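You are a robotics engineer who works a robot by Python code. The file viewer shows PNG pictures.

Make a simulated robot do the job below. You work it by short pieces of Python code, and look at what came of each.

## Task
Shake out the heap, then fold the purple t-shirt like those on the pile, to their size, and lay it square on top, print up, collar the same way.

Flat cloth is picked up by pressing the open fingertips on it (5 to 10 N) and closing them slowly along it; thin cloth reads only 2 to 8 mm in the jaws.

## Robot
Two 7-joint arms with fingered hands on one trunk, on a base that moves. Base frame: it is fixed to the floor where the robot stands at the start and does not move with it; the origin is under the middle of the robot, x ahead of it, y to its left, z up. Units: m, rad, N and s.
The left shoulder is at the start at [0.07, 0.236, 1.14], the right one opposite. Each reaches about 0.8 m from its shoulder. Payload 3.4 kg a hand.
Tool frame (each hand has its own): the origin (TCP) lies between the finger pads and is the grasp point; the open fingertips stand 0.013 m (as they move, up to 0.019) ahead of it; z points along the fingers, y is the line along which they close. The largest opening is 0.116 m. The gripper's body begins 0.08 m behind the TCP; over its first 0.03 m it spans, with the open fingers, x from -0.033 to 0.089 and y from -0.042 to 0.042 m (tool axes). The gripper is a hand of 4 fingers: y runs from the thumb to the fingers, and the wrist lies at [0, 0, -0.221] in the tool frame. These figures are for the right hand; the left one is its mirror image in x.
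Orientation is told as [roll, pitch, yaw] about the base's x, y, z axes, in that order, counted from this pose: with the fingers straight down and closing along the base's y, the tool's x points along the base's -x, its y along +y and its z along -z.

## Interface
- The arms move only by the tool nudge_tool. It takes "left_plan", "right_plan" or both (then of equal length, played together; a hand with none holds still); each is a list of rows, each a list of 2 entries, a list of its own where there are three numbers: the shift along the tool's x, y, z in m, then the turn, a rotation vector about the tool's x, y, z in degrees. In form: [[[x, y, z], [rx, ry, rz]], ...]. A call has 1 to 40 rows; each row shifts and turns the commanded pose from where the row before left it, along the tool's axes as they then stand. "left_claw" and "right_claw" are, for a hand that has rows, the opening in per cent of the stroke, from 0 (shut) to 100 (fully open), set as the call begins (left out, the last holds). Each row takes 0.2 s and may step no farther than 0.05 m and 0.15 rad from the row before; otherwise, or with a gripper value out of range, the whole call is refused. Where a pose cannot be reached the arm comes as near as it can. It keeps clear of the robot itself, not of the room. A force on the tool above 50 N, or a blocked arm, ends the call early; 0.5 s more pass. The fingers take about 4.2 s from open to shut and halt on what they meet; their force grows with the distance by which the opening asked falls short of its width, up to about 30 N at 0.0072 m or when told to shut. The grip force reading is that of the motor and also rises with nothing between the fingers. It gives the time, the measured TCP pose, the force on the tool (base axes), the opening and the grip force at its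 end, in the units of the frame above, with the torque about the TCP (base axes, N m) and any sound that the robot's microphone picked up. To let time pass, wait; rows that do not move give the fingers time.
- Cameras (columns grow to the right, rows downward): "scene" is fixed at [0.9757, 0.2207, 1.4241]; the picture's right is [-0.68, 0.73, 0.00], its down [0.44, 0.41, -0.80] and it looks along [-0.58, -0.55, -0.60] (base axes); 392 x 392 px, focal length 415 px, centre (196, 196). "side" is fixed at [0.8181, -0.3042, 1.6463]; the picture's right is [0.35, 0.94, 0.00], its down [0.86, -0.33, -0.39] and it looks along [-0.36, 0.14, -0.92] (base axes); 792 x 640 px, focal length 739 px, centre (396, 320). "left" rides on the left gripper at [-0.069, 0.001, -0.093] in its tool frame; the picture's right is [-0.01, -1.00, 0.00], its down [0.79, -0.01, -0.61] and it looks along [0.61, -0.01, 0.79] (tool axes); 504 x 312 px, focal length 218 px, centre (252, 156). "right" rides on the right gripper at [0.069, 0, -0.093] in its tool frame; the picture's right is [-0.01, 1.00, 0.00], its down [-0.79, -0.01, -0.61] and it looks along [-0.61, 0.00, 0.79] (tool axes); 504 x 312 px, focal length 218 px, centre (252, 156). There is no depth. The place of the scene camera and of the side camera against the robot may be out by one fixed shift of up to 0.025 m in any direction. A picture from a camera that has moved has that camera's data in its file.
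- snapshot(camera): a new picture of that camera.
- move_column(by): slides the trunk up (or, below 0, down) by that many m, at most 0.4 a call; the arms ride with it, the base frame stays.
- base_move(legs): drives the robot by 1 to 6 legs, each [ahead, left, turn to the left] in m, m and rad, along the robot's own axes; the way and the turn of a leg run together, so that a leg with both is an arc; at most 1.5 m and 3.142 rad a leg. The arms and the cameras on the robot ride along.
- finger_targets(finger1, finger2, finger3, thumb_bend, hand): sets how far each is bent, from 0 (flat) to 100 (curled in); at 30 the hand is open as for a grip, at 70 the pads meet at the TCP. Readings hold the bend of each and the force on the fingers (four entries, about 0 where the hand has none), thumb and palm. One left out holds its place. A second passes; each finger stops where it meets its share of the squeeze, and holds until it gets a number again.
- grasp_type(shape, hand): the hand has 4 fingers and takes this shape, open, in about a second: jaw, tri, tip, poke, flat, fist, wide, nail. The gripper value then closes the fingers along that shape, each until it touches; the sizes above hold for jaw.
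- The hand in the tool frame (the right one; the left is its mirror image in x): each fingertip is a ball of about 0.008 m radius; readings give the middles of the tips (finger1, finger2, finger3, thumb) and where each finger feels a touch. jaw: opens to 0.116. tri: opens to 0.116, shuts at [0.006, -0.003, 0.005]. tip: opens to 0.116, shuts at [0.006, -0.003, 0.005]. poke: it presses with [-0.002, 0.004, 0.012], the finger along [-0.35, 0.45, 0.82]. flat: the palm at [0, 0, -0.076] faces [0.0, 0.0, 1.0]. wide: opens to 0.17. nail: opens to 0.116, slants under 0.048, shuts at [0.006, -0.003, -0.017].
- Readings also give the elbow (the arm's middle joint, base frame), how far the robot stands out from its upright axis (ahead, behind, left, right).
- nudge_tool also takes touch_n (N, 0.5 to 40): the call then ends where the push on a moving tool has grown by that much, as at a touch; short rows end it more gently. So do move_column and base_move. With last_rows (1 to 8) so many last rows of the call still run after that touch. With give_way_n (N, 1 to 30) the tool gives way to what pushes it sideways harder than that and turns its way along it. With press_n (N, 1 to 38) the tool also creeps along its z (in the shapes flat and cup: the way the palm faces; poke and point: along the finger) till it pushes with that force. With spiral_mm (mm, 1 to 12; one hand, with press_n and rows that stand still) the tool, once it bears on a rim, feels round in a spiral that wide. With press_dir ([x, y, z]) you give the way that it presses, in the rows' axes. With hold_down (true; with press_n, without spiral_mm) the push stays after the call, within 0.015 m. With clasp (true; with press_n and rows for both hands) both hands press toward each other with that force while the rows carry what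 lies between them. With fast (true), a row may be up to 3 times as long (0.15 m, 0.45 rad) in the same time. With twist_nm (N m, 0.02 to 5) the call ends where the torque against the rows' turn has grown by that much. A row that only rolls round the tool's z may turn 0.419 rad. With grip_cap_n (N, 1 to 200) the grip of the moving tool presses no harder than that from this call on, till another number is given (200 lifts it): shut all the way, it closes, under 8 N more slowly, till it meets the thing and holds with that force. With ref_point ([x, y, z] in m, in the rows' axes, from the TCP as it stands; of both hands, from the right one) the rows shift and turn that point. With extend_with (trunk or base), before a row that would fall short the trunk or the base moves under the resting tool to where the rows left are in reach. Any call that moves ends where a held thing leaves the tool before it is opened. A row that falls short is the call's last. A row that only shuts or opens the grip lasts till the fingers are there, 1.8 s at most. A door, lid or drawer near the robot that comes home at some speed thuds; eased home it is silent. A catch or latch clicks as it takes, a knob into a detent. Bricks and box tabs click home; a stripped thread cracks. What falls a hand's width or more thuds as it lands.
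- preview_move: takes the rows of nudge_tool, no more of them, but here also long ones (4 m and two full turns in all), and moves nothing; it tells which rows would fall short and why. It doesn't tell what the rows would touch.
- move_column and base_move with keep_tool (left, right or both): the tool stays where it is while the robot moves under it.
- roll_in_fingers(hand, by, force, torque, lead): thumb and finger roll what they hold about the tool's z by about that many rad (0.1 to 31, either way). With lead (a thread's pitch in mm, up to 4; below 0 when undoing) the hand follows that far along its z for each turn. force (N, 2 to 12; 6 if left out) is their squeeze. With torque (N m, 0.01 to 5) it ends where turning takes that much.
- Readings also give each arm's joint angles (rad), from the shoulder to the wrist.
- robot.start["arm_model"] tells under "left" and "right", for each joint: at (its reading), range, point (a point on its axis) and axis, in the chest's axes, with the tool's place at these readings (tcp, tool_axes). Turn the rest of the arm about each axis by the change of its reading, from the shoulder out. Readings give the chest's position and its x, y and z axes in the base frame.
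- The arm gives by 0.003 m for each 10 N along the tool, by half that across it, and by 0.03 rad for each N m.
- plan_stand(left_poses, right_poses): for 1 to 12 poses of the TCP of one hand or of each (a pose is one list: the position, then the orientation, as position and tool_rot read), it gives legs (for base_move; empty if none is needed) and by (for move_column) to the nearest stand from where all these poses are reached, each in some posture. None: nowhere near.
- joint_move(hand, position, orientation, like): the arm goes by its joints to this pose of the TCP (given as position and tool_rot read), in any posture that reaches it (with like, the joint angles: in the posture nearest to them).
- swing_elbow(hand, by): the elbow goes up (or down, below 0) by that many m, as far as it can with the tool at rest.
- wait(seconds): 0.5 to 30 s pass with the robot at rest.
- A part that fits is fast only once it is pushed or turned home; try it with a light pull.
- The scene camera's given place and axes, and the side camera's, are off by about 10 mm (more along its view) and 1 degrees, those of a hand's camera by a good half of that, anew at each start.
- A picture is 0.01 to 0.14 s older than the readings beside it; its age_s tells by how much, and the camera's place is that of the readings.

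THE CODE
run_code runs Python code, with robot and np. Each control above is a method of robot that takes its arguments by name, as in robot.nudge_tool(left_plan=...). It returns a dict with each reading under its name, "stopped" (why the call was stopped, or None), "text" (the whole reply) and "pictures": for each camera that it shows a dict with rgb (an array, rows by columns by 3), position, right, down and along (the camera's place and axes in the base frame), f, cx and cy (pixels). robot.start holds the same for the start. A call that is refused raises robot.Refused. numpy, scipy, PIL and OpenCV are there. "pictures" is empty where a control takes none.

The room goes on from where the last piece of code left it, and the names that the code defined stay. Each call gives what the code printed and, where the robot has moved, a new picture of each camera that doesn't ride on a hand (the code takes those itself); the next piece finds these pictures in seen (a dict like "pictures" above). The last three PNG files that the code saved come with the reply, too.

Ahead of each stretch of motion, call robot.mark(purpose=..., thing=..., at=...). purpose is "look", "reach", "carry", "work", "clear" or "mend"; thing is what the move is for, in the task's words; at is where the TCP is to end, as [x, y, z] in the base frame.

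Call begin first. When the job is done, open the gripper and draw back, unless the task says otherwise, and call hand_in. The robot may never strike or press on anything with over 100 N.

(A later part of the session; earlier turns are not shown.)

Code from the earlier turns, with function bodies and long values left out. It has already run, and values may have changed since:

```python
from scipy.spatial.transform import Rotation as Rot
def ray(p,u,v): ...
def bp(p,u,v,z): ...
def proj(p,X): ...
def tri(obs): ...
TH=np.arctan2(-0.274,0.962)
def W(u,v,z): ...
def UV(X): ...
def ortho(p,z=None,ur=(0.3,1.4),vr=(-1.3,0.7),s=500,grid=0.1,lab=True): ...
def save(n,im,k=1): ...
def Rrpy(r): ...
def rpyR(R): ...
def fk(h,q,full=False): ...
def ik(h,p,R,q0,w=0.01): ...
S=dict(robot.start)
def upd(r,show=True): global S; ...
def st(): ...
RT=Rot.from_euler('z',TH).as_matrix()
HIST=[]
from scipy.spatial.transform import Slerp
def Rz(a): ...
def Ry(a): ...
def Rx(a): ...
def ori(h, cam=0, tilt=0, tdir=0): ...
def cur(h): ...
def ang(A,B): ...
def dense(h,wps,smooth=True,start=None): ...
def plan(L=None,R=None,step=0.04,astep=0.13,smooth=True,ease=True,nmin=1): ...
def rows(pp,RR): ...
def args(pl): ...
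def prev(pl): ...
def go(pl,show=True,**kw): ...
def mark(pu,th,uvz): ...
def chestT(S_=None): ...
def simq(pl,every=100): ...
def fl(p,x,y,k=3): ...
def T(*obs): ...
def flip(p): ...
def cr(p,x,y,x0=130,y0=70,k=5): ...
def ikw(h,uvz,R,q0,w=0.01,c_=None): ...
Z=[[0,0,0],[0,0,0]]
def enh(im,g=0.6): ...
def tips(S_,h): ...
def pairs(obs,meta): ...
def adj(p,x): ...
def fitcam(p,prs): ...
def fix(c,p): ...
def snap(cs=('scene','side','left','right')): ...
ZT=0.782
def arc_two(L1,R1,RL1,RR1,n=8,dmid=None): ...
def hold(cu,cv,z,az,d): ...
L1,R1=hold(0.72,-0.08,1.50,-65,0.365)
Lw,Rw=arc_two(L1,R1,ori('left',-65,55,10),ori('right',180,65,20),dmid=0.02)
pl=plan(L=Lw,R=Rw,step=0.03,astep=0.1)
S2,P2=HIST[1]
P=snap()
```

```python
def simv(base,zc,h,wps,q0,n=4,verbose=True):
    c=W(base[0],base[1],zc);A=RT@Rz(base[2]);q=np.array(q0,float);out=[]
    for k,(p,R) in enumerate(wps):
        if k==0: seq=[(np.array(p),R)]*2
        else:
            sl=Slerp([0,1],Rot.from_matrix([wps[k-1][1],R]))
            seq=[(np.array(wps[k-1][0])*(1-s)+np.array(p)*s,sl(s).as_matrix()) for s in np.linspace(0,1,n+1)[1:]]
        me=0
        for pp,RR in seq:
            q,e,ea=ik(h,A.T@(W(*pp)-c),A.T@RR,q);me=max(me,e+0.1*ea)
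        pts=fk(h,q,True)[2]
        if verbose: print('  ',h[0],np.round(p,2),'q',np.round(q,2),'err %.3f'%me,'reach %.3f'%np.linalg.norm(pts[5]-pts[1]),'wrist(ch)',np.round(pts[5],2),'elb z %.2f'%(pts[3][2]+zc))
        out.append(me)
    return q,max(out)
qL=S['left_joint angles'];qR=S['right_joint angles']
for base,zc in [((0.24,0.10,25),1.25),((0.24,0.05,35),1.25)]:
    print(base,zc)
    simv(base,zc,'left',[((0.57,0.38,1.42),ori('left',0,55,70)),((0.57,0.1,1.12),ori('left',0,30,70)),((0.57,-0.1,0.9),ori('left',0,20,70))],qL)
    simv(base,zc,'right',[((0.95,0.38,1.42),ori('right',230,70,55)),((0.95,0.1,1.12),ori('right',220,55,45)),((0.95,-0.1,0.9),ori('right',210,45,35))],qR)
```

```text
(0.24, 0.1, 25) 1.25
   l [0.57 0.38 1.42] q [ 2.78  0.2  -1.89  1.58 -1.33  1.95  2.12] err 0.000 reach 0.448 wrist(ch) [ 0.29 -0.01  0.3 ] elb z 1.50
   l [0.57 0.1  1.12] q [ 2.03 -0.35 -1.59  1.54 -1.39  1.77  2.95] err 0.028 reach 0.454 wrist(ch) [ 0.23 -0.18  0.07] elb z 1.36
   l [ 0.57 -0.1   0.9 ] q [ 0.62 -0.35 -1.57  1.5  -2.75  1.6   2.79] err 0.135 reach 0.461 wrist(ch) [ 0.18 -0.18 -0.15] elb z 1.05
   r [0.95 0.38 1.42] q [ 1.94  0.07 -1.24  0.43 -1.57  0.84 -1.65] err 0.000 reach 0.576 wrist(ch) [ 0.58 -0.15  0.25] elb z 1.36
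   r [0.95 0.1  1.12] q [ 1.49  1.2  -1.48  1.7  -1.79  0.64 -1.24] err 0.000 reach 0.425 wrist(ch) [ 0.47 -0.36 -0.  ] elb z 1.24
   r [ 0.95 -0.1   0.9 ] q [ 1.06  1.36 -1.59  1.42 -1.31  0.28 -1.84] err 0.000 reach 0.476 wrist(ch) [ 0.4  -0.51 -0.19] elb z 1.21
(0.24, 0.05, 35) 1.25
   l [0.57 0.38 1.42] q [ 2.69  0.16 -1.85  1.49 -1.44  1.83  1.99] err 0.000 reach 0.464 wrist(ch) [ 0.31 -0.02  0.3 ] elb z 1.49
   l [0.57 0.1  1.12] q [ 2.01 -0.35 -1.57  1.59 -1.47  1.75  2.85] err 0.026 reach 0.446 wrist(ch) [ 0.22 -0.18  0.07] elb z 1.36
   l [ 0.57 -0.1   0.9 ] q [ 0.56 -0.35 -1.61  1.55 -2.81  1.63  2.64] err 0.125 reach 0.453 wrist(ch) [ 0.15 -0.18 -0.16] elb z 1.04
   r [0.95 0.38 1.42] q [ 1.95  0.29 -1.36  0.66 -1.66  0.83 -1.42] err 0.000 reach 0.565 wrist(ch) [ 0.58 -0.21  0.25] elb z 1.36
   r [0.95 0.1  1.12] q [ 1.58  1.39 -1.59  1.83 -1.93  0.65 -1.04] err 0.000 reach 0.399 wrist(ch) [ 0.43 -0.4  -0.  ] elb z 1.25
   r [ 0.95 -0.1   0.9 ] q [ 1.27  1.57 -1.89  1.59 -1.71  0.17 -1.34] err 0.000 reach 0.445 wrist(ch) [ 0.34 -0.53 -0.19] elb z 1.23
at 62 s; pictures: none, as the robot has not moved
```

```python
def feas(base,zc,h,p,R,seeds=([1.5,0.5,-1.5,1.6,-1.5,1.5,1.5],[1.5,0.8,-1.5,1.4,-1.6,1.0,-1.0])):
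    c=W(base[0],base[1],zc);A=RT@Rz(base[2]);best=None
    for q0 in seeds:
        q,e,ea=ik(h,A.T@(W(*p)-c),A.T@R,np.array(q0,float))
        pts=fk(h,q,True)[2];r=np.linalg.norm(pts[5]-pts[1])
        ok=e+0.1*ea<0.002 and r<0.567 and q[1]>-0.2 and abs(q[5])<1.9 and abs(q[6])<2.85
        if ok: return True
    return False
vs=np.arange(-0.3,0.51,0.05)
for bu,hd in [(0.22,15),(0.22,30),(0.26,15),(0.26,30),(0.22,45)]:
    base=(bu,0,hd)
    f=lambda h,zc,u,z,R:''.join('#' if feas(base,zc,h,(u,v,z),R) else '.' for v in vs)
    print(base,'start R',f('right',1.38,0.95,1.41,ori('right',230,70,60)),'L',f('left',1.38,0.57,1.41,ori('left',-10,50,40)),
          'end R',f('right',1.2,0.95,0.80,ori('right',200,45,10)),'L0',f('left',1.2,0.57,0.80,ori('left',-10,0,0)),'L-',f('left',1.2,0.57,0.80,ori('left',-10,25,-80)))
print(np.round(vs,2))
```

```text
(0.22, 0, 15) start R .##########...... L .......###.....## end R ########......... L0 .....############ L- ...##############
(0.22, 0, 30) start R #############.... L ........#...##### end R ##########....... L0 .......########## L- .....############
(0.26, 0, 15) start R ############..... L .......####....## end R #########........ L0 .....############ L- ...##############
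(0.26, 0, 30) start R ##############... L ........###..#### end R ####.######...... L0 .......########## L- .....############
(0.22, 0, 45) start R ###############.. L .........######## end R ##..#.######..... L0 ..........######. L- .......#######...
[-0.3  -0.25 -0.2  -0.15 -0.1  -0.05 -0.    0.05  0.1   0.15  0.2   0.25
  0.3   0.35  0.4   0.45  0.5 ]
at 62 s; pictures: none, as the robot has not moved
```

```python
pL,RL=cur('left');pR,RR=cur('right')
e=(pR-pL)/np.linalg.norm(pR-pL);nrm=np.cross([0,0,1],e);zz=np.array([0,0,1.])
print(UV(nrm))
offs=[(0,0,0),(-0.03,0.03,0.008),(0.03,-0.05,0.008),(-0.04,0.04,0.008),(0.03,-0.05,0.008),(-0.04,0.04,0.008),(0.0,-0.02,0.008),(0,0,0.008),(0,0,0.008)]
pl={'left':(np.array([pL+nrm*a+zz*b-e*c for a,b,c in offs]),[RL]*len(offs)),'right':(np.array([pR+nrm*a+zz*b+e*c for a,b,c in offs]),[RR]*len(offs))}
prev(pl)
mark('work','shake out the t-shirt',UV(pL))
go(pl,fast=True)
P=snap();save('l.png',enh(flip(P['left'])),2);save('r.png',enh(P['right']['rgb']),2)
```

```text
[ 0.90733655  0.42040493 -0.        ]
rows 8
every row is in reach
left fingertips at the last pose, as now bent (base frame): [[0.641, -0.069, 1.488], [0.643, -0.106, 1.496], [0.649, -0.104, 1.506], [0.648, -0.066, 1.5]]
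right fingertips at the last pose, as now bent (base frame): [[0.713, -0.477, 1.51], [0.697, -0.463, 1.479], [0.698, -0.446, 1.484], [0.709, -0.466, 1.515]]
t 68.0 stopped None base [0.1322, -0.1447, -0.27] chest [ 0.171 -0.103  1.421]
  left uvz [0.6403 0.0923 1.4998] z [ 0.81  0.14 -0.58] x [ 0.31 -0.93  0.21] F [0.4, -0.8, -2.1] w 0.0 gf 30.0 q [ 2.53  0.94 -1.78  2.21 -1.73  1.53  1.64] elb [0.35 0.34 1.57]
  right uvz [ 0.7993 -0.2513  1.5004] z [ 0.85  0.31 -0.42] x [ 0.49 -0.19  0.85] F [1.7, 1.1, -0.8] w 0.0 gf 30.0 q [ 1.98  0.91 -1.53  1.78 -1.92  0.93 -0.49] elb [ 0.41 -0.53  1.5 ]
at 68 s; pictures: scene, side, l.png, r.png
```

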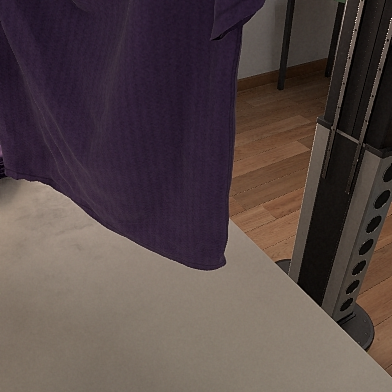

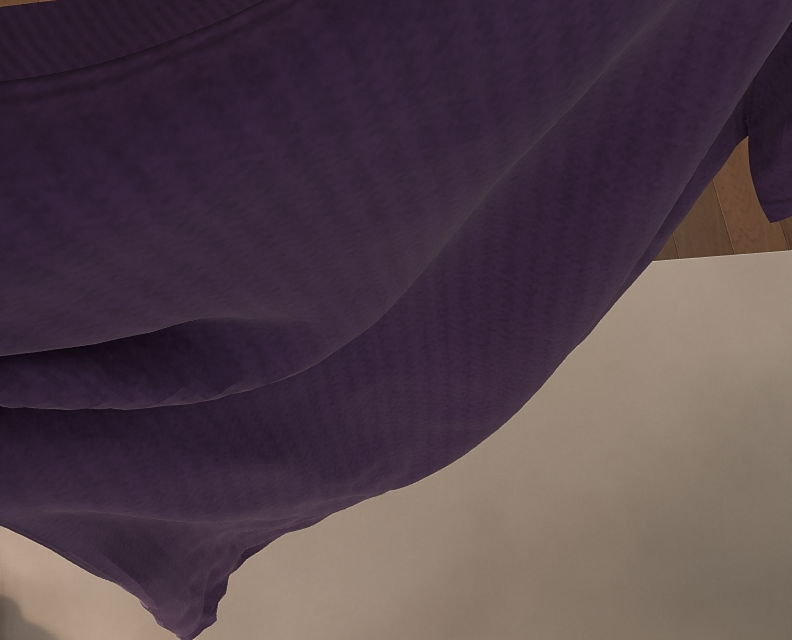

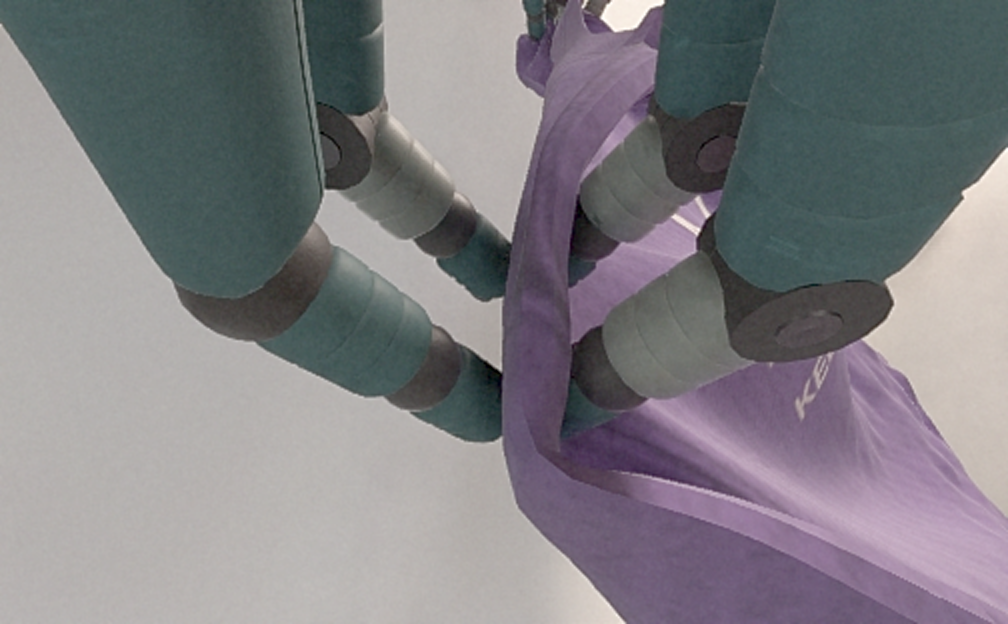

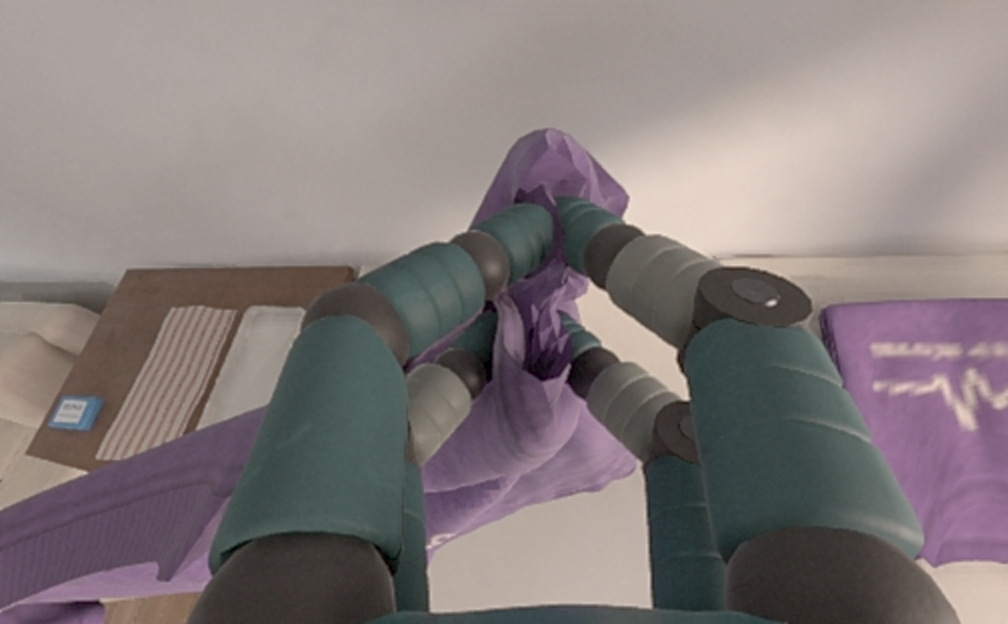

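```python
def baseuv():
    x,y,h=S['robot x, y, heading'];q=UV([x,y,0]);return np.array([q[0],q[1],np.degrees(h-TH)])
def leg_to(u,v,hd,frm=None):
    b=baseuv() if frm is None else np.array(frm)
    d=(Rz(-b[2])@np.array([u-b[0],v-b[1],0]))[:2];th=np.radians(hd-b[2])
    M=np.eye(2) if abs(th)<1e-4 else np.array([[np.sin(th),-(1-np.cos(th))],[1-np.cos(th),np.sin(th)]])/th
    al=np.linalg.solve(M,d);return [float(al[0]),float(al[1]),float(th)]
def ride(h,u,v,hd):
    b=baseuv();p=UV(S[h+'_position'])-[b[0],b[1],0];return Rz(hd-b[2])@p+[u,v,0],Rz(hd-b[2])@Rrpy(S[h+'_tool_rot'])
B0=(0.25,0.19,15)
wl=[ride('left',*B0),((0.575,0.38,1.43),ori('left',-10,50,35)),((0.575,0.20,1.22),ori('left',-10,25,20))]
wr=[ride('right',*B0),((0.95,0.38,1.43),ori('right',225,70,55)),((0.95,0.20,1.22),ori('right',215,60,35))]
qL,_=simv(B0,1.42,'left',wl,S['left_joint angles']);qR,_=simv(B0,1.42,'right',wr,S['right_joint angles'])
wl=[wl[-1],((0.575,0.07,1.01),ori('left',-10,20,-70))]
wr=[wr[-1],((0.95,0.07,1.01),ori('right',200,45,10))]
simv(B0,1.42,'left',wl,qL);simv(B0,1.42,'right',wr,qR)
```

```text
l [0.66 0.5  1.5 ] q [ 2.51  0.92 -1.79  2.18 -1.75  1.52  1.63] err 0.000 reach 0.318 wrist(ch) [0.3  0.16 0.21] elb z 1.57
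   l [0.57 0.38 1.43] q [ 2.53  0.49 -1.66  2.33 -1.45  1.73  2.84] err 0.000 reach 0.283 wrist(ch) [0.2  0.04 0.15] elb z 1.63
   l [0.57 0.2  1.22] q [ 2.78 -0.35 -2.07  2.02 -0.92  0.7   2.95] err 0.006 reach 0.356 wrist(ch) [ 0.23 -0.08  0.01] elb z 1.65
   r [0.9  0.21 1.5 ] q [ 1.97  0.9  -1.53  1.75 -1.91  0.92 -0.51] err 0.000 reach 0.414 wrist(ch) [ 0.44 -0.22  0.17] elb z 1.50
   r [0.95 0.38 1.43] q [ 1.69  0.4  -1.48  1.15 -1.63  0.52 -1.28] err 0.000 reach 0.516 wrist(ch) [ 0.57 -0.13  0.09] elb z 1.45
   r [0.95 0.2  1.22] q [ 1.35  0.86 -1.56  1.62 -2.46  0.54 -0.69] err 0.000 reach 0.440 wrist(ch) [ 0.5  -0.24 -0.09] elb z 1.38
   l [0.57 0.2  1.22] q [ 2.78 -0.35 -2.07  2.02 -0.92  0.7   2.95] err 0.006 reach 0.356 wrist(ch) [ 0.23 -0.08  0.01] elb z 1.65
   l [0.57 0.07 1.01] q [ 1.16 -0.16 -1.89  1.49 -2.08  0.98  2.95] err 0.022 reach 0.464 wrist(ch) [ 0.28 -0.12 -0.2 ] elb z 1.31
   r [0.95 0.2  1.22] q [ 1.35  0.86 -1.56  1.62 -2.46  0.54 -0.69] err 0.000 reach 0.440 wrist(ch) [ 0.5  -0.24 -0.09] elb z 1.38
   r [0.95 0.07 1.01] q [ 1.07  0.78 -1.63  1.3  -2.71  0.61 -0.44] err 0.000 reach 0.495 wrist(ch) [ 0.49 -0.28 -0.25] elb z 1.32
at 68 s; pictures: none, as the robot has not moved
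```

```python
B0=(0.22,0.16,12)
wl=[ride('left',*B0),((0.575,0.38,1.43),ori('left',-45,40,15)),((0.575,0.20,1.22),ori('left',-45,20,-10))]
wr=[ride('right',*B0),((0.95,0.38,1.43),ori('right',225,72,50)),((0.95,0.20,1.22),ori('right',215,60,35))]
qL,_=simv(B0,1.42,'left',wl,S['left_joint angles']);qR,_=simv(B0,1.42,'right',wr,S['right_joint angles'])
wl=[wl[-1],((0.575,0.05,1.01),ori('left',-45,20,-60))]
wr=[wr[-1],((0.95,0.05,1.01),ori('right',200,45,10))]
simv(B0,1.42,'left',wl,qL);simv(B0,1.42,'right',wr,qR)
```

```text
l [0.64 0.45 1.5 ] q [ 2.51  0.92 -1.79  2.18 -1.75  1.52  1.63] err 0.000 reach 0.318 wrist(ch) [0.3  0.16 0.21] elb z 1.57
   l [0.57 0.38 1.43] q [ 2.49  0.89 -1.72  2.35 -1.45  1.53  2.01] err 0.000 reach 0.277 wrist(ch) [0.25 0.13 0.18] elb z 1.57
   l [0.57 0.2  1.22] q [ 2.04  0.25 -1.88  2.15 -1.65  1.14  2.49] err 0.000 reach 0.327 wrist(ch) [ 0.29 -0.01  0.01] elb z 1.54
   r [0.87 0.14 1.5 ] q [ 1.97  0.9  -1.53  1.75 -1.91  0.92 -0.51] err 0.000 reach 0.414 wrist(ch) [ 0.44 -0.22  0.17] elb z 1.50
   r [0.95 0.38 1.43] q [ 1.65  0.08 -1.41  0.75 -1.64  0.49 -1.48] err 0.000 reach 0.558 wrist(ch) [ 0.59 -0.07  0.08] elb z 1.45
   r [0.95 0.2  1.22] q [ 1.36  0.61 -1.54  1.33 -2.33  0.51 -0.84] err 0.000 reach 0.489 wrist(ch) [ 0.55 -0.19 -0.09] elb z 1.37
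   l [0.57 0.2  1.22] q [ 2.04  0.25 -1.88  2.15 -1.65  1.14  2.49] err 0.000 reach 0.327 wrist(ch) [ 0.29 -0.01  0.01] elb z 1.54
   l [0.57 0.05 1.01] q [ 1.4  -0.2  -2.08  1.49 -1.95  0.8   2.48] err 0.000 reach 0.464 wrist(ch) [ 0.3  -0.11 -0.2 ] elb z 1.36
   r [0.95 0.2  1.22] q [ 1.36  0.61 -1.54  1.33 -2.33  0.51 -0.84] err 0.000 reach 0.489 wrist(ch) [ 0.55 -0.19 -0.09] elb z 1.37
   r [0.95 0.05 1.01] q [ 1.1   0.57 -1.62  1.02 -2.55  0.54 -0.63] err 0.000 reach 0.532 wrist(ch) [ 0.53 -0.25 -0.25] elb z 1.31
at 68 s; pictures: none, as the robot has not moved
```

```python
mark('carry','the t-shirt',(0.575,0.38,1.43))
upd(robot.base_move(legs=[leg_to(*B0)]));print(baseuv())
Lw,Rw=arc_two((0.575,0.38,1.43),(0.952,0.38,1.43),ori('left',-45,40,15),ori('right',225,72,50),n=6)
pl=plan(L=Lw,R=Rw,step=0.025,astep=0.08);r=prev(pl)
if 'every row is in reach' in r['text']: go(pl)
P=snap();save('l.png',enh(flip(P['left'])),2);save('r.png',enh(P['right']['rgb']),2)
```

```text
t 71.3 stopped None base [0.2553, 0.0871, -0.072] chest [0.223 0.156 1.421]
  left uvz [0.6433 0.44   1.5007] z [ 0.76  0.3  -0.58] x [ 0.49 -0.85  0.21] F [1.0, -1.0, -2.8] w 0.0 gf 29.9 q [ 2.53  0.94 -1.78  2.21 -1.73  1.53  1.64] elb [0.31 0.62 1.57]
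  right uvz [0.8678 0.1344 1.5011] z [ 0.78  0.47 -0.42] x [ 0.52 -0.09  0.85] F [1.6, 1.1, -0.8] w 0.0 gf 30.4 q [ 1.98  0.91 -1.53  1.78 -1.92  0.93 -0.49] elb [ 0.55 -0.22  1.5 ]
[ 0.22167557  0.15370244 11.77289096]
rows 11
every row is in reach
left fingertips at the last pose, as now bent (base frame): [[0.65, 0.222, 1.415], [0.664, 0.189, 1.428], [0.672, 0.195, 1.435], [0.659, 0.229, 1.424]]
right fingertips at the last pose, as now bent (base frame): [[1.038, 0.102, 1.444], [1.024, 0.1, 1.409], [1.015, 0.115, 1.41], [1.028, 0.109, 1.447]]
t 74.1 stopped None base [0.2553, 0.0871, -0.072] chest [0.224 0.159 1.421]
  left uvz [0.5755 0.383  1.4285] z [ 0.62  0.17 -0.77] x [ 0.6  -0.73  0.32] F [3.8, -0.3, -2.3] w 0.0 gf 29.8 q [ 2.51  0.92 -1.72  2.38 -1.44  1.54  2.01] elb [0.31 0.62 1.57]
  right uvz [0.9521 0.3834 1.4296] z [ 0.61  0.73 -0.31] x [0.27 0.18 0.95] F [-0.6, 0.6, -0.6] w 0.0 gf 29.9 q [ 1.68  0.06 -1.45  0.74 -1.6   0.48 -1.47] elb [0.6  0.01 1.45]
at 74 s; pictures: scene, side, l.png, r.png
```

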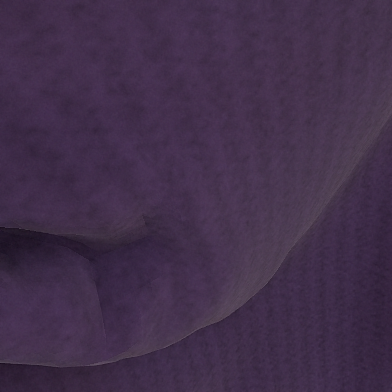

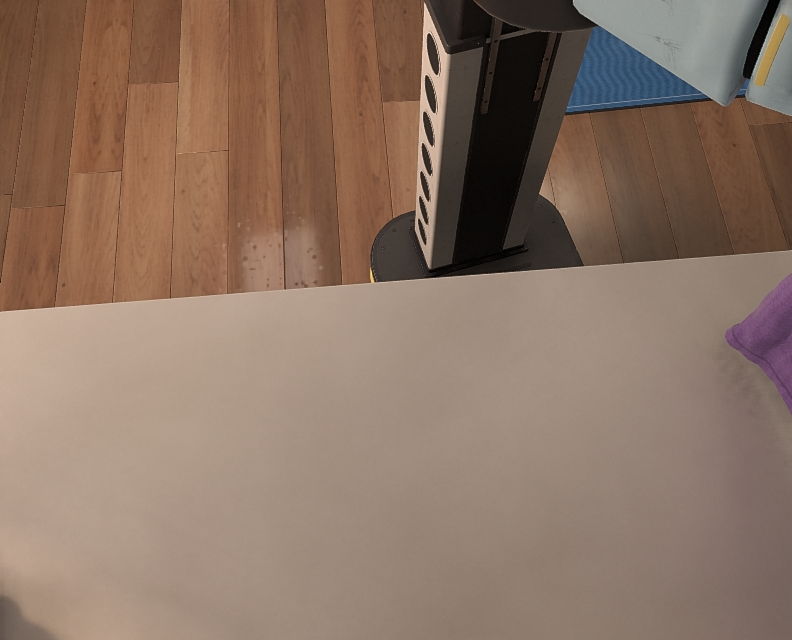

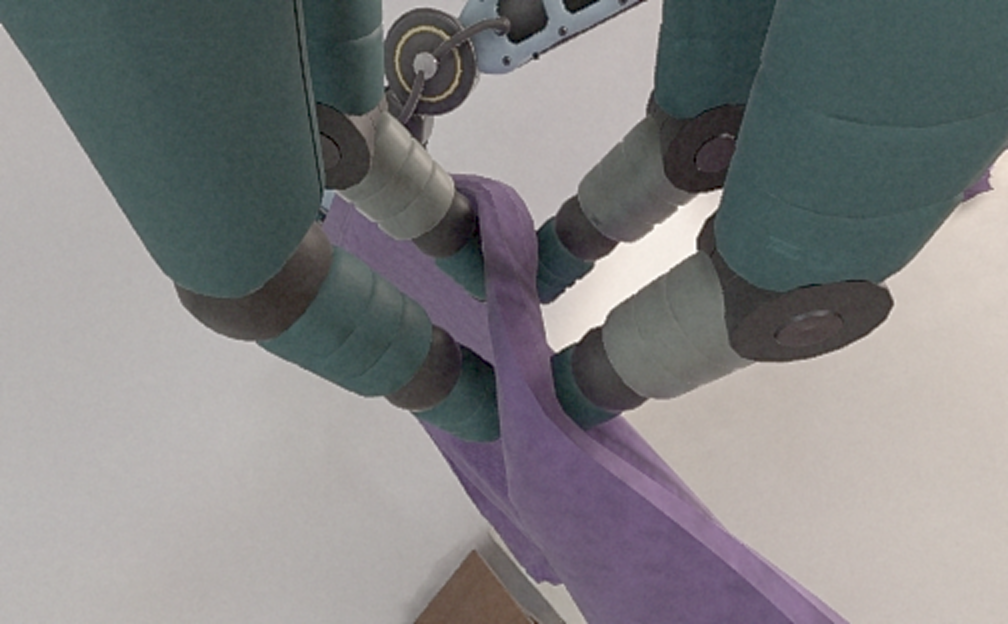

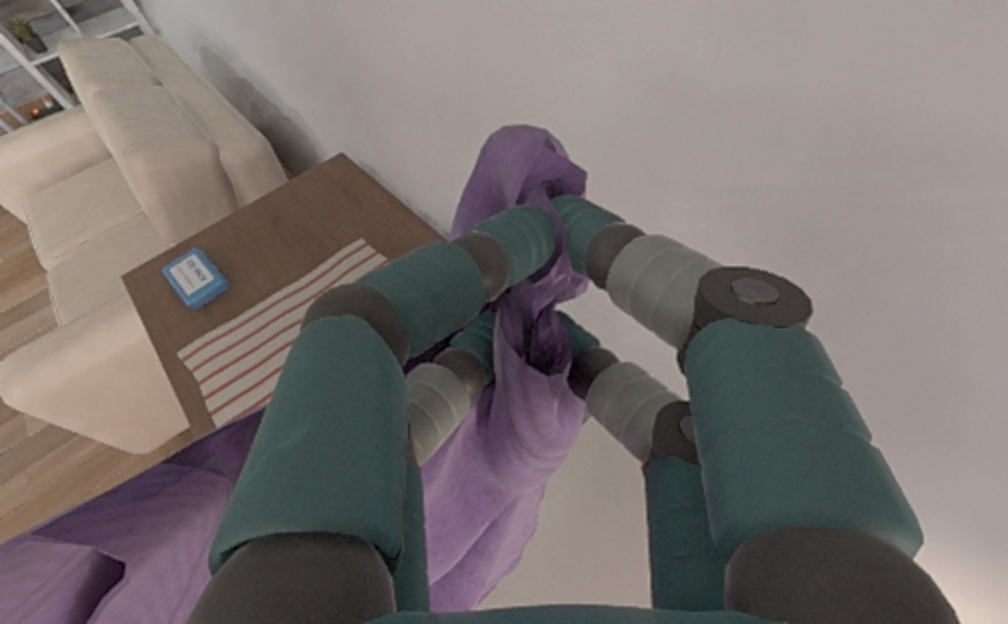

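```python
print(UV(bp(P['side'],728,338,0.81)),UV(bp(P['side'],728,338,0.85)))
pl=plan(L=[((0.577,0.35,1.37),ori('left',-45,35,10)),((0.578,0.19,1.22),ori('left',-45,20,-10))],
        R=[((0.950,0.35,1.37),ori('right',222,69,46)),((0.948,0.19,1.22),ori('right',215,60,35))],step=0.03)
r=prev(pl)
mark('work','lay the t-shirt out flat',(0.578,0.19,1.22))
if 'every row is in reach' in r['text']: go(pl)
P=snap();save('l.png',enh(flip(P['left'])),2);save('r.png',enh(P['right']['rgb']),2)
```

```text
[0.57814226 0.34535629 0.81      ] [0.59210797 0.32506204 0.85      ]
rows 10
every row is in reach
left fingertips at the last pose, as now bent (base frame): [[0.594, 0.035, 1.209], [0.612, 0.003, 1.22], [0.621, 0.009, 1.223], [0.606, 0.042, 1.213]]
right fingertips at the last pose, as now bent (base frame): [[0.983, -0.084, 1.232], [0.963, -0.089, 1.2], [0.957, -0.071, 1.2], [0.974, -0.075, 1.234]]
t 80.0 stopped None base [0.2553, 0.0871, -0.072] chest [0.224 0.156 1.421]
  left uvz [0.5771 0.1875 1.2209] z [ 0.34 -0.06 -0.94] x [ 0.66 -0.7   0.28] F [2.9, -0.4, -1.1] w 0.0 gf 30.4 q [ 2.04  0.22 -1.87  2.14 -1.65  1.16  2.52] elb [0.48 0.48 1.54]
  right uvz [0.9481 0.1877 1.2194] z [ 0.71  0.5  -0.5 ] x [0.41 0.28 0.87] F [0.0, 1.2, -0.8] w 0.0 gf 30.2 q [ 1.46  0.64 -1.69  1.4  -2.37  0.46 -0.7 ] elb [ 0.59 -0.15  1.39]
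at 80 s; pictures: scene, side, l.png, r.png
```

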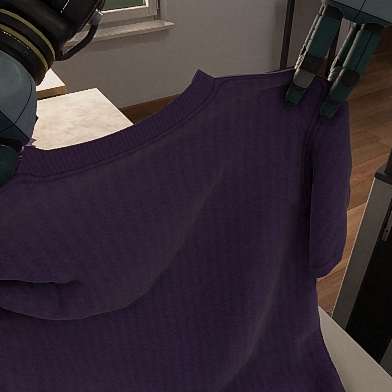

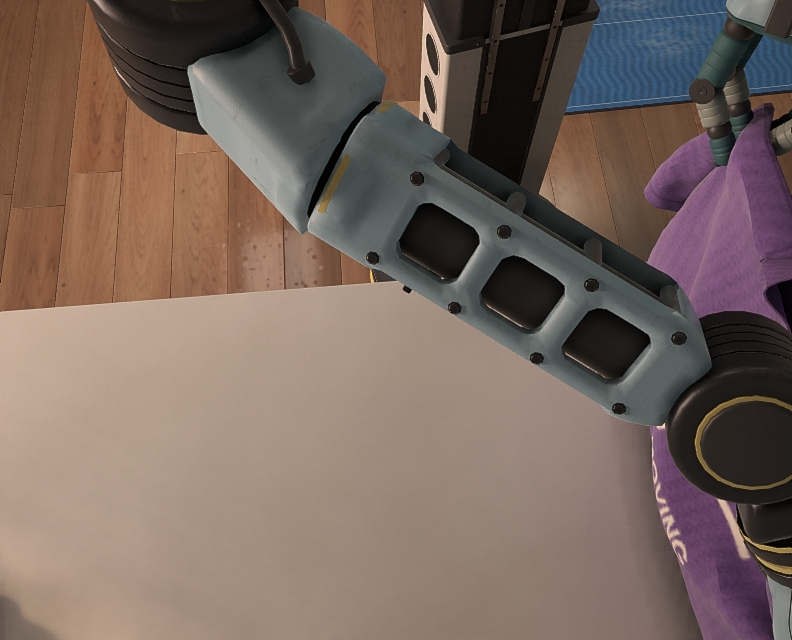

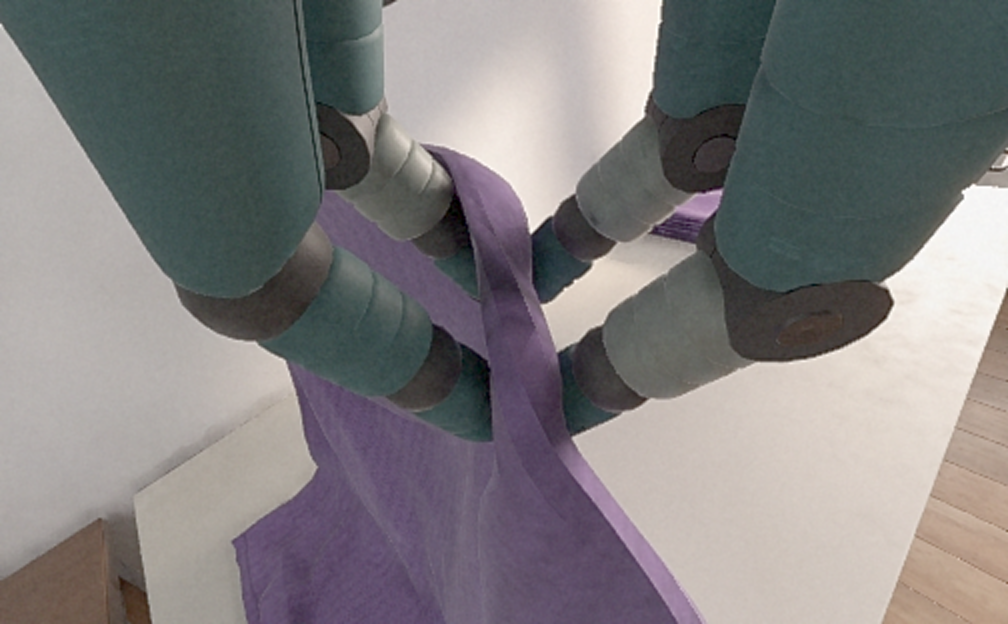

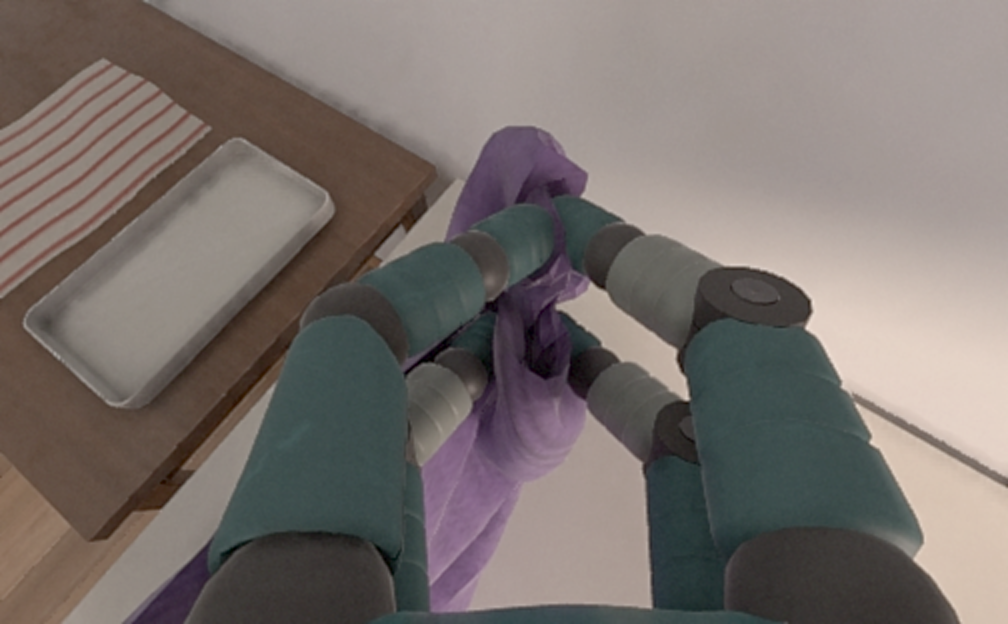

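```python
b=baseuv()
mark('work','lay the t-shirt out flat',(0.578,-0.03,1.07))
upd(robot.base_move(legs=[leg_to(b[0],b[1]-0.22,b[2])]));print(baseuv())
upd(robot.move_column(by=-0.15))
P=snap();save('l.png',enh(flip(P['left'])),2);save('r.png',enh(P['right']['rgb']),2)
```

```text
t 83.0 stopped None base [0.1919, -0.1279, -0.066] chest [ 0.225 -0.063  1.421]
  left uvz [ 0.5785 -0.0304  1.2209] z [ 0.34 -0.06 -0.94] x [ 0.66 -0.7   0.28] F [2.0, -0.4, -0.9] w 0.0 gf 29.8 q [ 2.04  0.22 -1.87  2.14 -1.65  1.16  2.52] elb [0.47 0.27 1.54]
  right uvz [ 0.9491 -0.028   1.2196] z [ 0.71  0.5  -0.5 ] x [0.41 0.29 0.87] F [0.0, 1.0, -0.5] w 0.0 gf 30.0 q [ 1.47  0.64 -1.69  1.4  -2.37  0.46 -0.7 ] elb [ 0.6  -0.37  1.39]
[ 0.21959531 -0.07044089 12.11666564]
t 85.5 stopped None base [0.1919, -0.1279, -0.066] chest [ 0.225 -0.065  1.271]
  left uvz [ 0.5781 -0.0312  1.0718] z [ 0.34 -0.06 -0.94] x [ 0.66 -0.7   0.28] F [2.3, -0.2, -0.7] w 0.0 gf 30.2 q [ 2.03  0.23 -1.86  2.14 -1.65  1.16  2.52] elb [0.47 0.27 1.39]
  right uvz [ 0.9485 -0.0291  1.0711] z [ 0.71  0.5  -0.5 ] x [0.41 0.29 0.87] F [0.2, 0.9, 0.0] w 0.0 gf 29.7 q [ 1.47  0.64 -1.69  1.4  -2.37  0.46 -0.7 ] elb [ 0.6  -0.37  1.24]
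at 86 s; pictures: scene, side, l.png, r.png
```

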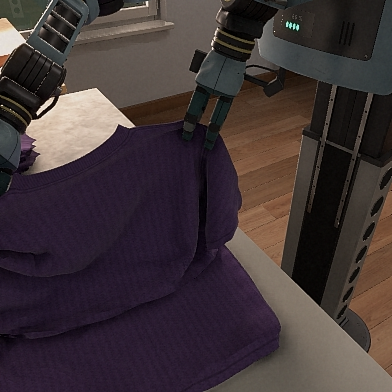

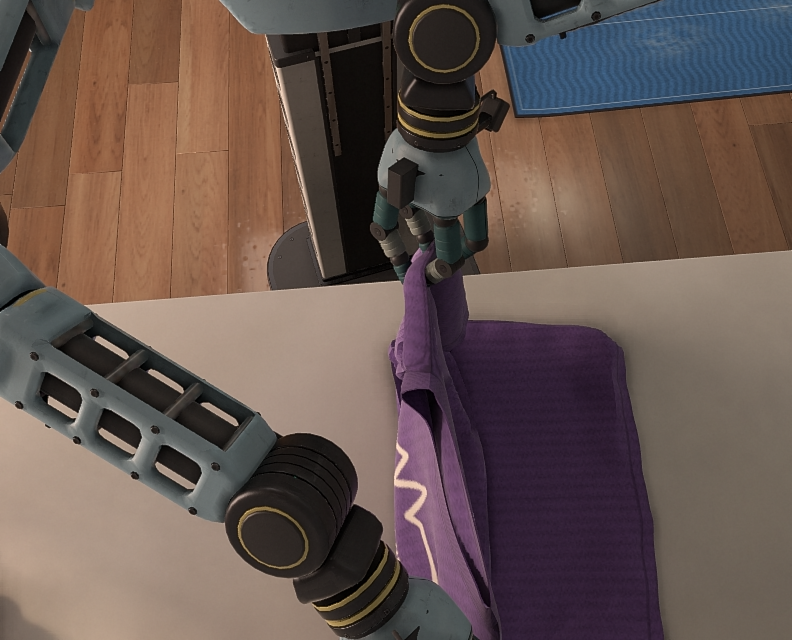

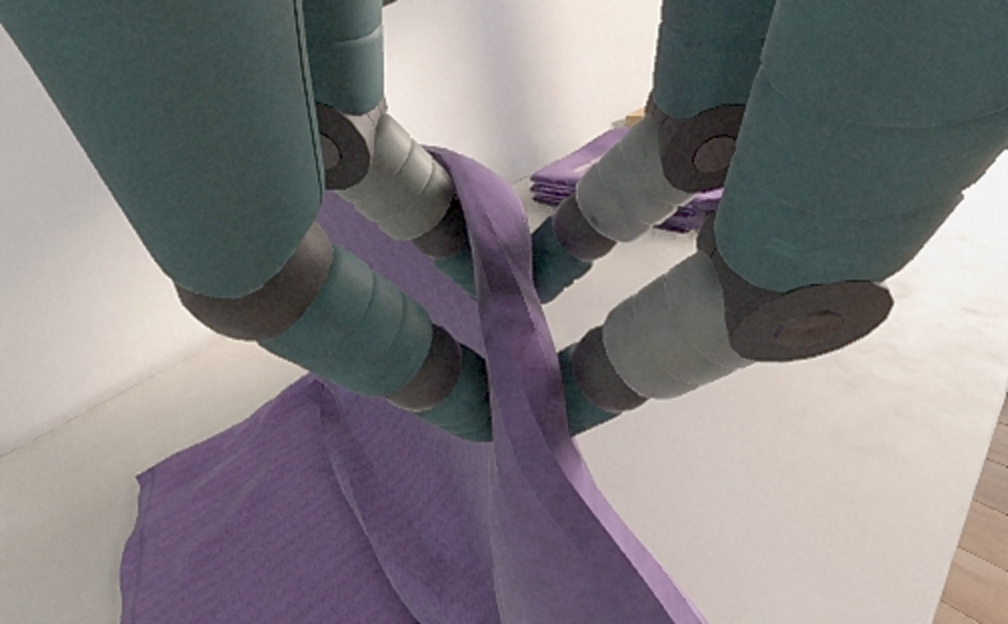

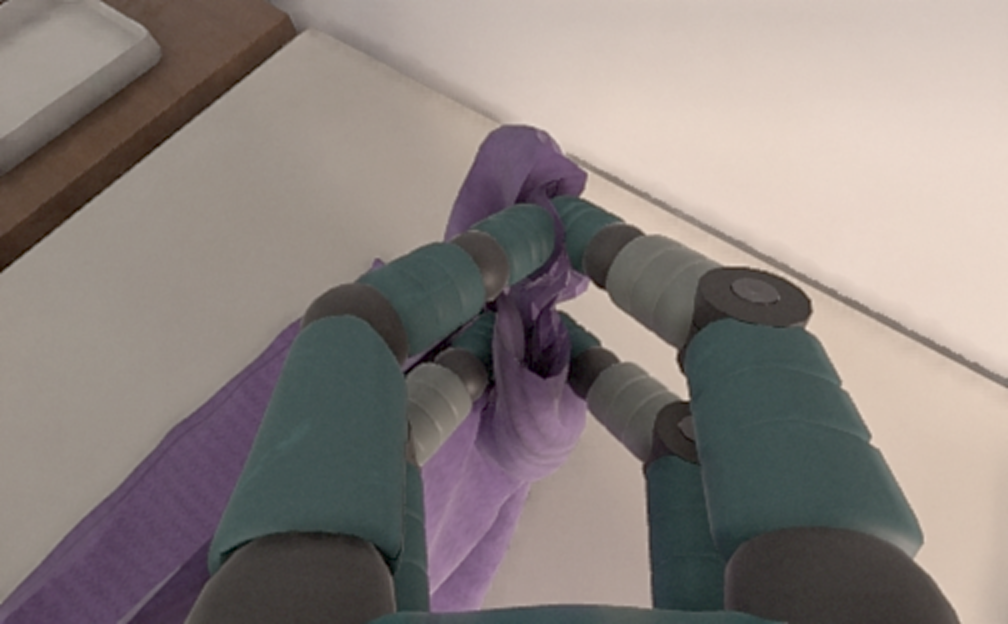

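```python
pl=plan(L=[((0.578,-0.17,0.96),ori('left',-40,18,-55))],R=[((0.950,-0.17,0.96),ori('right',205,48,15))],step=0.03)
r=prev(pl)
mark('work','lay the t-shirt out flat',(0.578,-0.35,0.96))
if 'every row is in reach' in r['text']:
    go(pl)
    b=baseuv()
    upd(robot.base_move(legs=[leg_to(b[0],b[1]-0.16,b[2])]));print(baseuv())
P=snap();save('l.png',enh(flip(P['left'])),2);save('r.png',enh(P['right']['rgb']),2)
```

```text
rows 6
every row is in reach
left fingertips at the last pose, as now bent (base frame): [[0.494, -0.313, 0.948], [0.516, -0.341, 0.96], [0.526, -0.334, 0.959], [0.505, -0.305, 0.948]]
right fingertips at the last pose, as now bent (base frame): [[0.887, -0.431, 0.969], [0.86, -0.436, 0.942], [0.859, -0.418, 0.939], [0.881, -0.421, 0.97]]
t 88.7 stopped None base [0.1919, -0.1278, -0.066] chest [ 0.225 -0.065  1.272]
  left uvz [ 0.578  -0.1701  0.959 ] z [ 0.18 -0.25 -0.95] x [ 0.74 -0.6   0.3 ] F [1.8, -0.6, -0.2] w 0.0 gf 30.0 q [ 1.68 -0.17 -1.95  1.68 -1.74  0.92  2.59] elb [0.51 0.17 1.29]
  right uvz [ 0.9493 -0.1701  0.9588] z [ 0.72  0.19 -0.67] x [0.59 0.34 0.73] F [-0.2, 1.8, -0.3] w 0.0 gf 29.5 q [ 1.36  0.78 -1.77  1.38 -2.46  0.61 -0.63] elb [ 0.58 -0.41  1.22]
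t 91.2 stopped None base [0.1514, -0.2733, -0.063] chest [ 0.225 -0.226  1.272]
  left uvz [ 0.5783 -0.3311  0.9591] z [ 0.18 -0.25 -0.95] x [ 0.74 -0.6   0.3 ] F [2.0, -0.5, -0.5] w 0.0 gf 29.9 q [ 1.68 -0.17 -1.95  1.67 -1.74  0.92  2.59] elb [0.51 0.01 1.29]
  right uvz [ 0.9499 -0.3306  0.9591] z [ 0.72  0.19 -0.67] x [0.59 0.34 0.73] F [-0.6, 1.7, -0.2] w 0.0 gf 30.5 q [ 1.36  0.78 -1.77  1.38 -2.46  0.61 -0.63] elb [ 0.58 -0.57  1.22]
[ 0.22047368 -0.22137345 12.28855298]
at 91 s; pictures: scene, side, l.png, r.png
```

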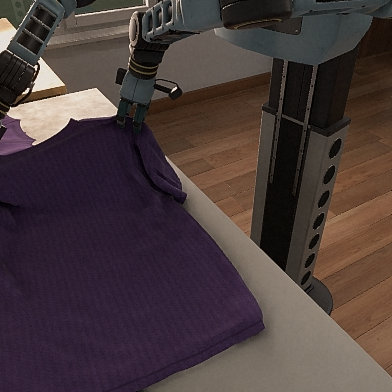

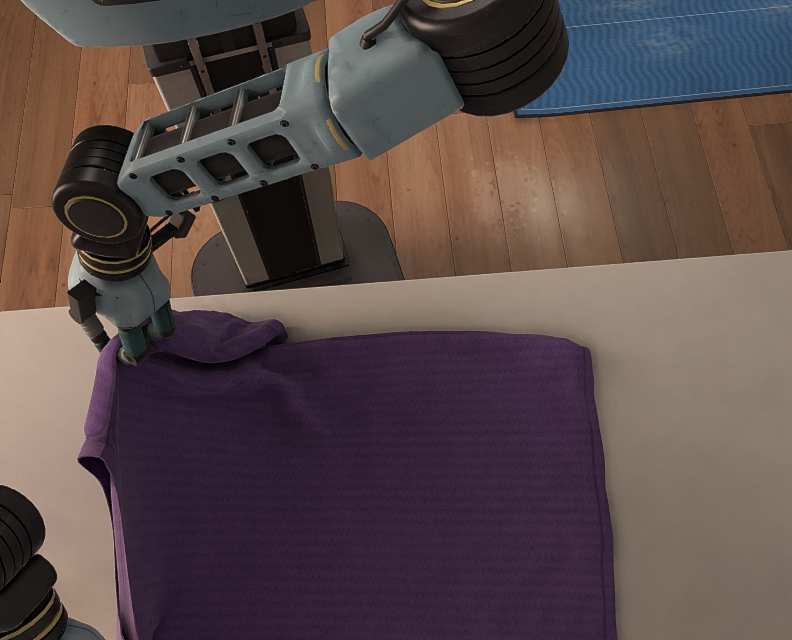

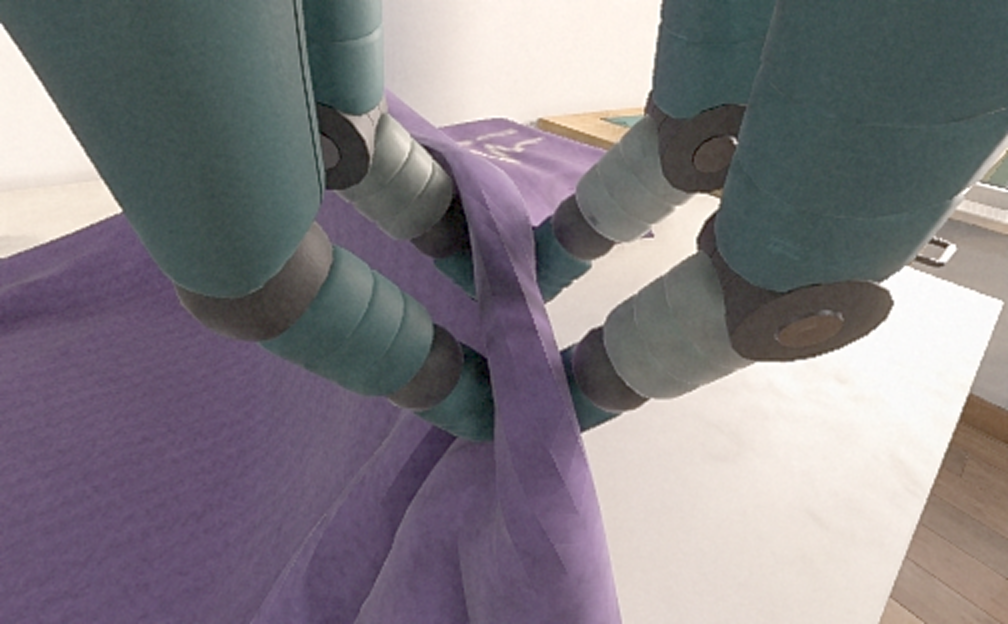

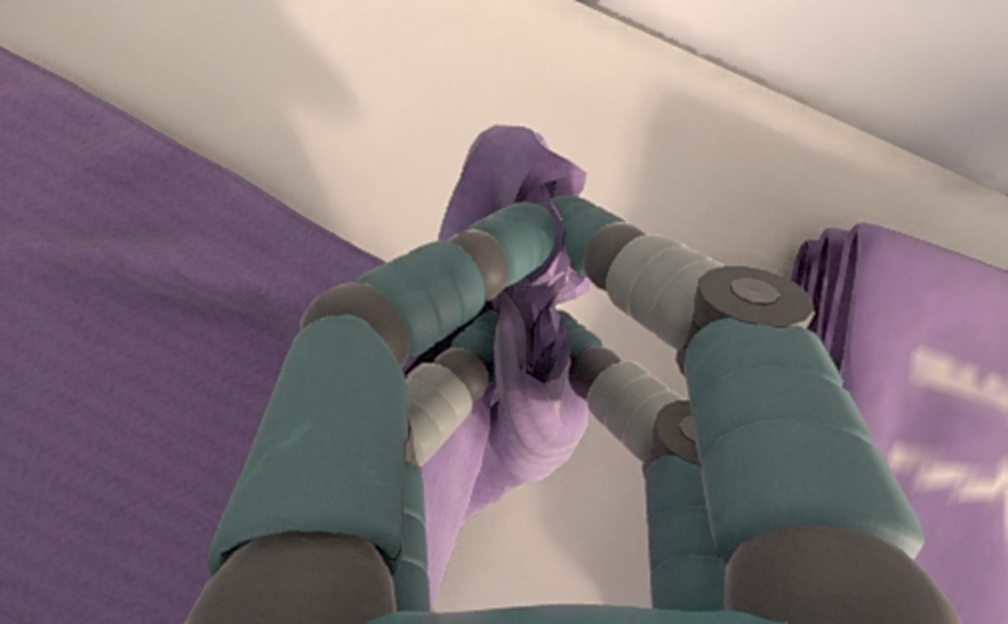

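```python
print(UV(bp(P['side'],590,348,ZT)),UV(bp(P['side'],615,630,ZT)))
pl=plan(L=[((0.578,-0.39,0.895),ori('left',-35,14,-55))],R=[((0.953,-0.39,0.905),ori('right',200,42,10))],step=0.02)
r=prev(pl)
mark('work','lay the t-shirt out flat',(0.578,-0.39,0.81))
if 'every row is in reach' in r['text']:
    go(pl)
    upd(robot.move_column(by=-0.085))
P=snap();save('l.png',enh(flip(P['left'])),2);save('r.png',enh(P['right']['rgb']),2)
```

```text
[0.56648785 0.18467755 0.782     ] [0.88987637 0.15087753 0.782     ]
rows 5
every row is in reach
left fingertips at the last pose, as now bent (base frame): [[0.433, -0.524, 0.885], [0.458, -0.551, 0.895], [0.467, -0.544, 0.894], [0.443, -0.515, 0.885]]
right fingertips at the last pose, as now bent (base frame): [[0.83, -0.644, 0.914], [0.8, -0.647, 0.889], [0.8, -0.63, 0.887], [0.826, -0.634, 0.916]]
t 93.5 stopped None base [0.1514, -0.2733, -0.063] chest [ 0.225 -0.226  1.272]
  left uvz [ 0.5782 -0.3895  0.8952] z [ 0.14 -0.2  -0.97] x [ 0.8  -0.55  0.23] F [1.9, 0.0, 0.1] w 0.0 gf 30.0 q [ 1.05 -0.34 -1.66  1.25 -2.18  1.28  2.4 ] elb [ 0.47 -0.05  1.14]
  right uvz [ 0.9521 -0.3897  0.9059] z [ 0.66  0.12 -0.74] x [0.69 0.3  0.66] F [0.2, 1.5, 0.0] w 0.0 gf 30.3 q [ 1.31  0.77 -1.82  1.22 -2.3   0.55 -0.74] elb [ 0.58 -0.57  1.21]
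t 95.1 stopped None base [0.1515, -0.2734, -0.063] chest [ 0.219 -0.225  1.187]
  left uvz [ 0.5765 -0.3895  0.82  ] z [ 0.14 -0.2  -0.97] x [ 0.8  -0.56  0.23] F [6.3, -0.6, 25.1] w 0.0 gf 29.7 q [ 1.06 -0.35 -1.65  1.25 -2.16  1.3   2.39] elb [ 0.48 -0.05  1.06]
  right uvz [ 0.9515 -0.3891  0.8305] z [ 0.66  0.12 -0.74] x [0.68 0.3  0.66] F [0.6, -0.4, 19.6] w 0.0 gf 30.0 q [ 1.33  0.77 -1.82  1.22 -2.28  0.55 -0.75] elb [ 0.58 -0.57  1.13]
at 95 s; pictures: scene, side, l.png, r.png
```

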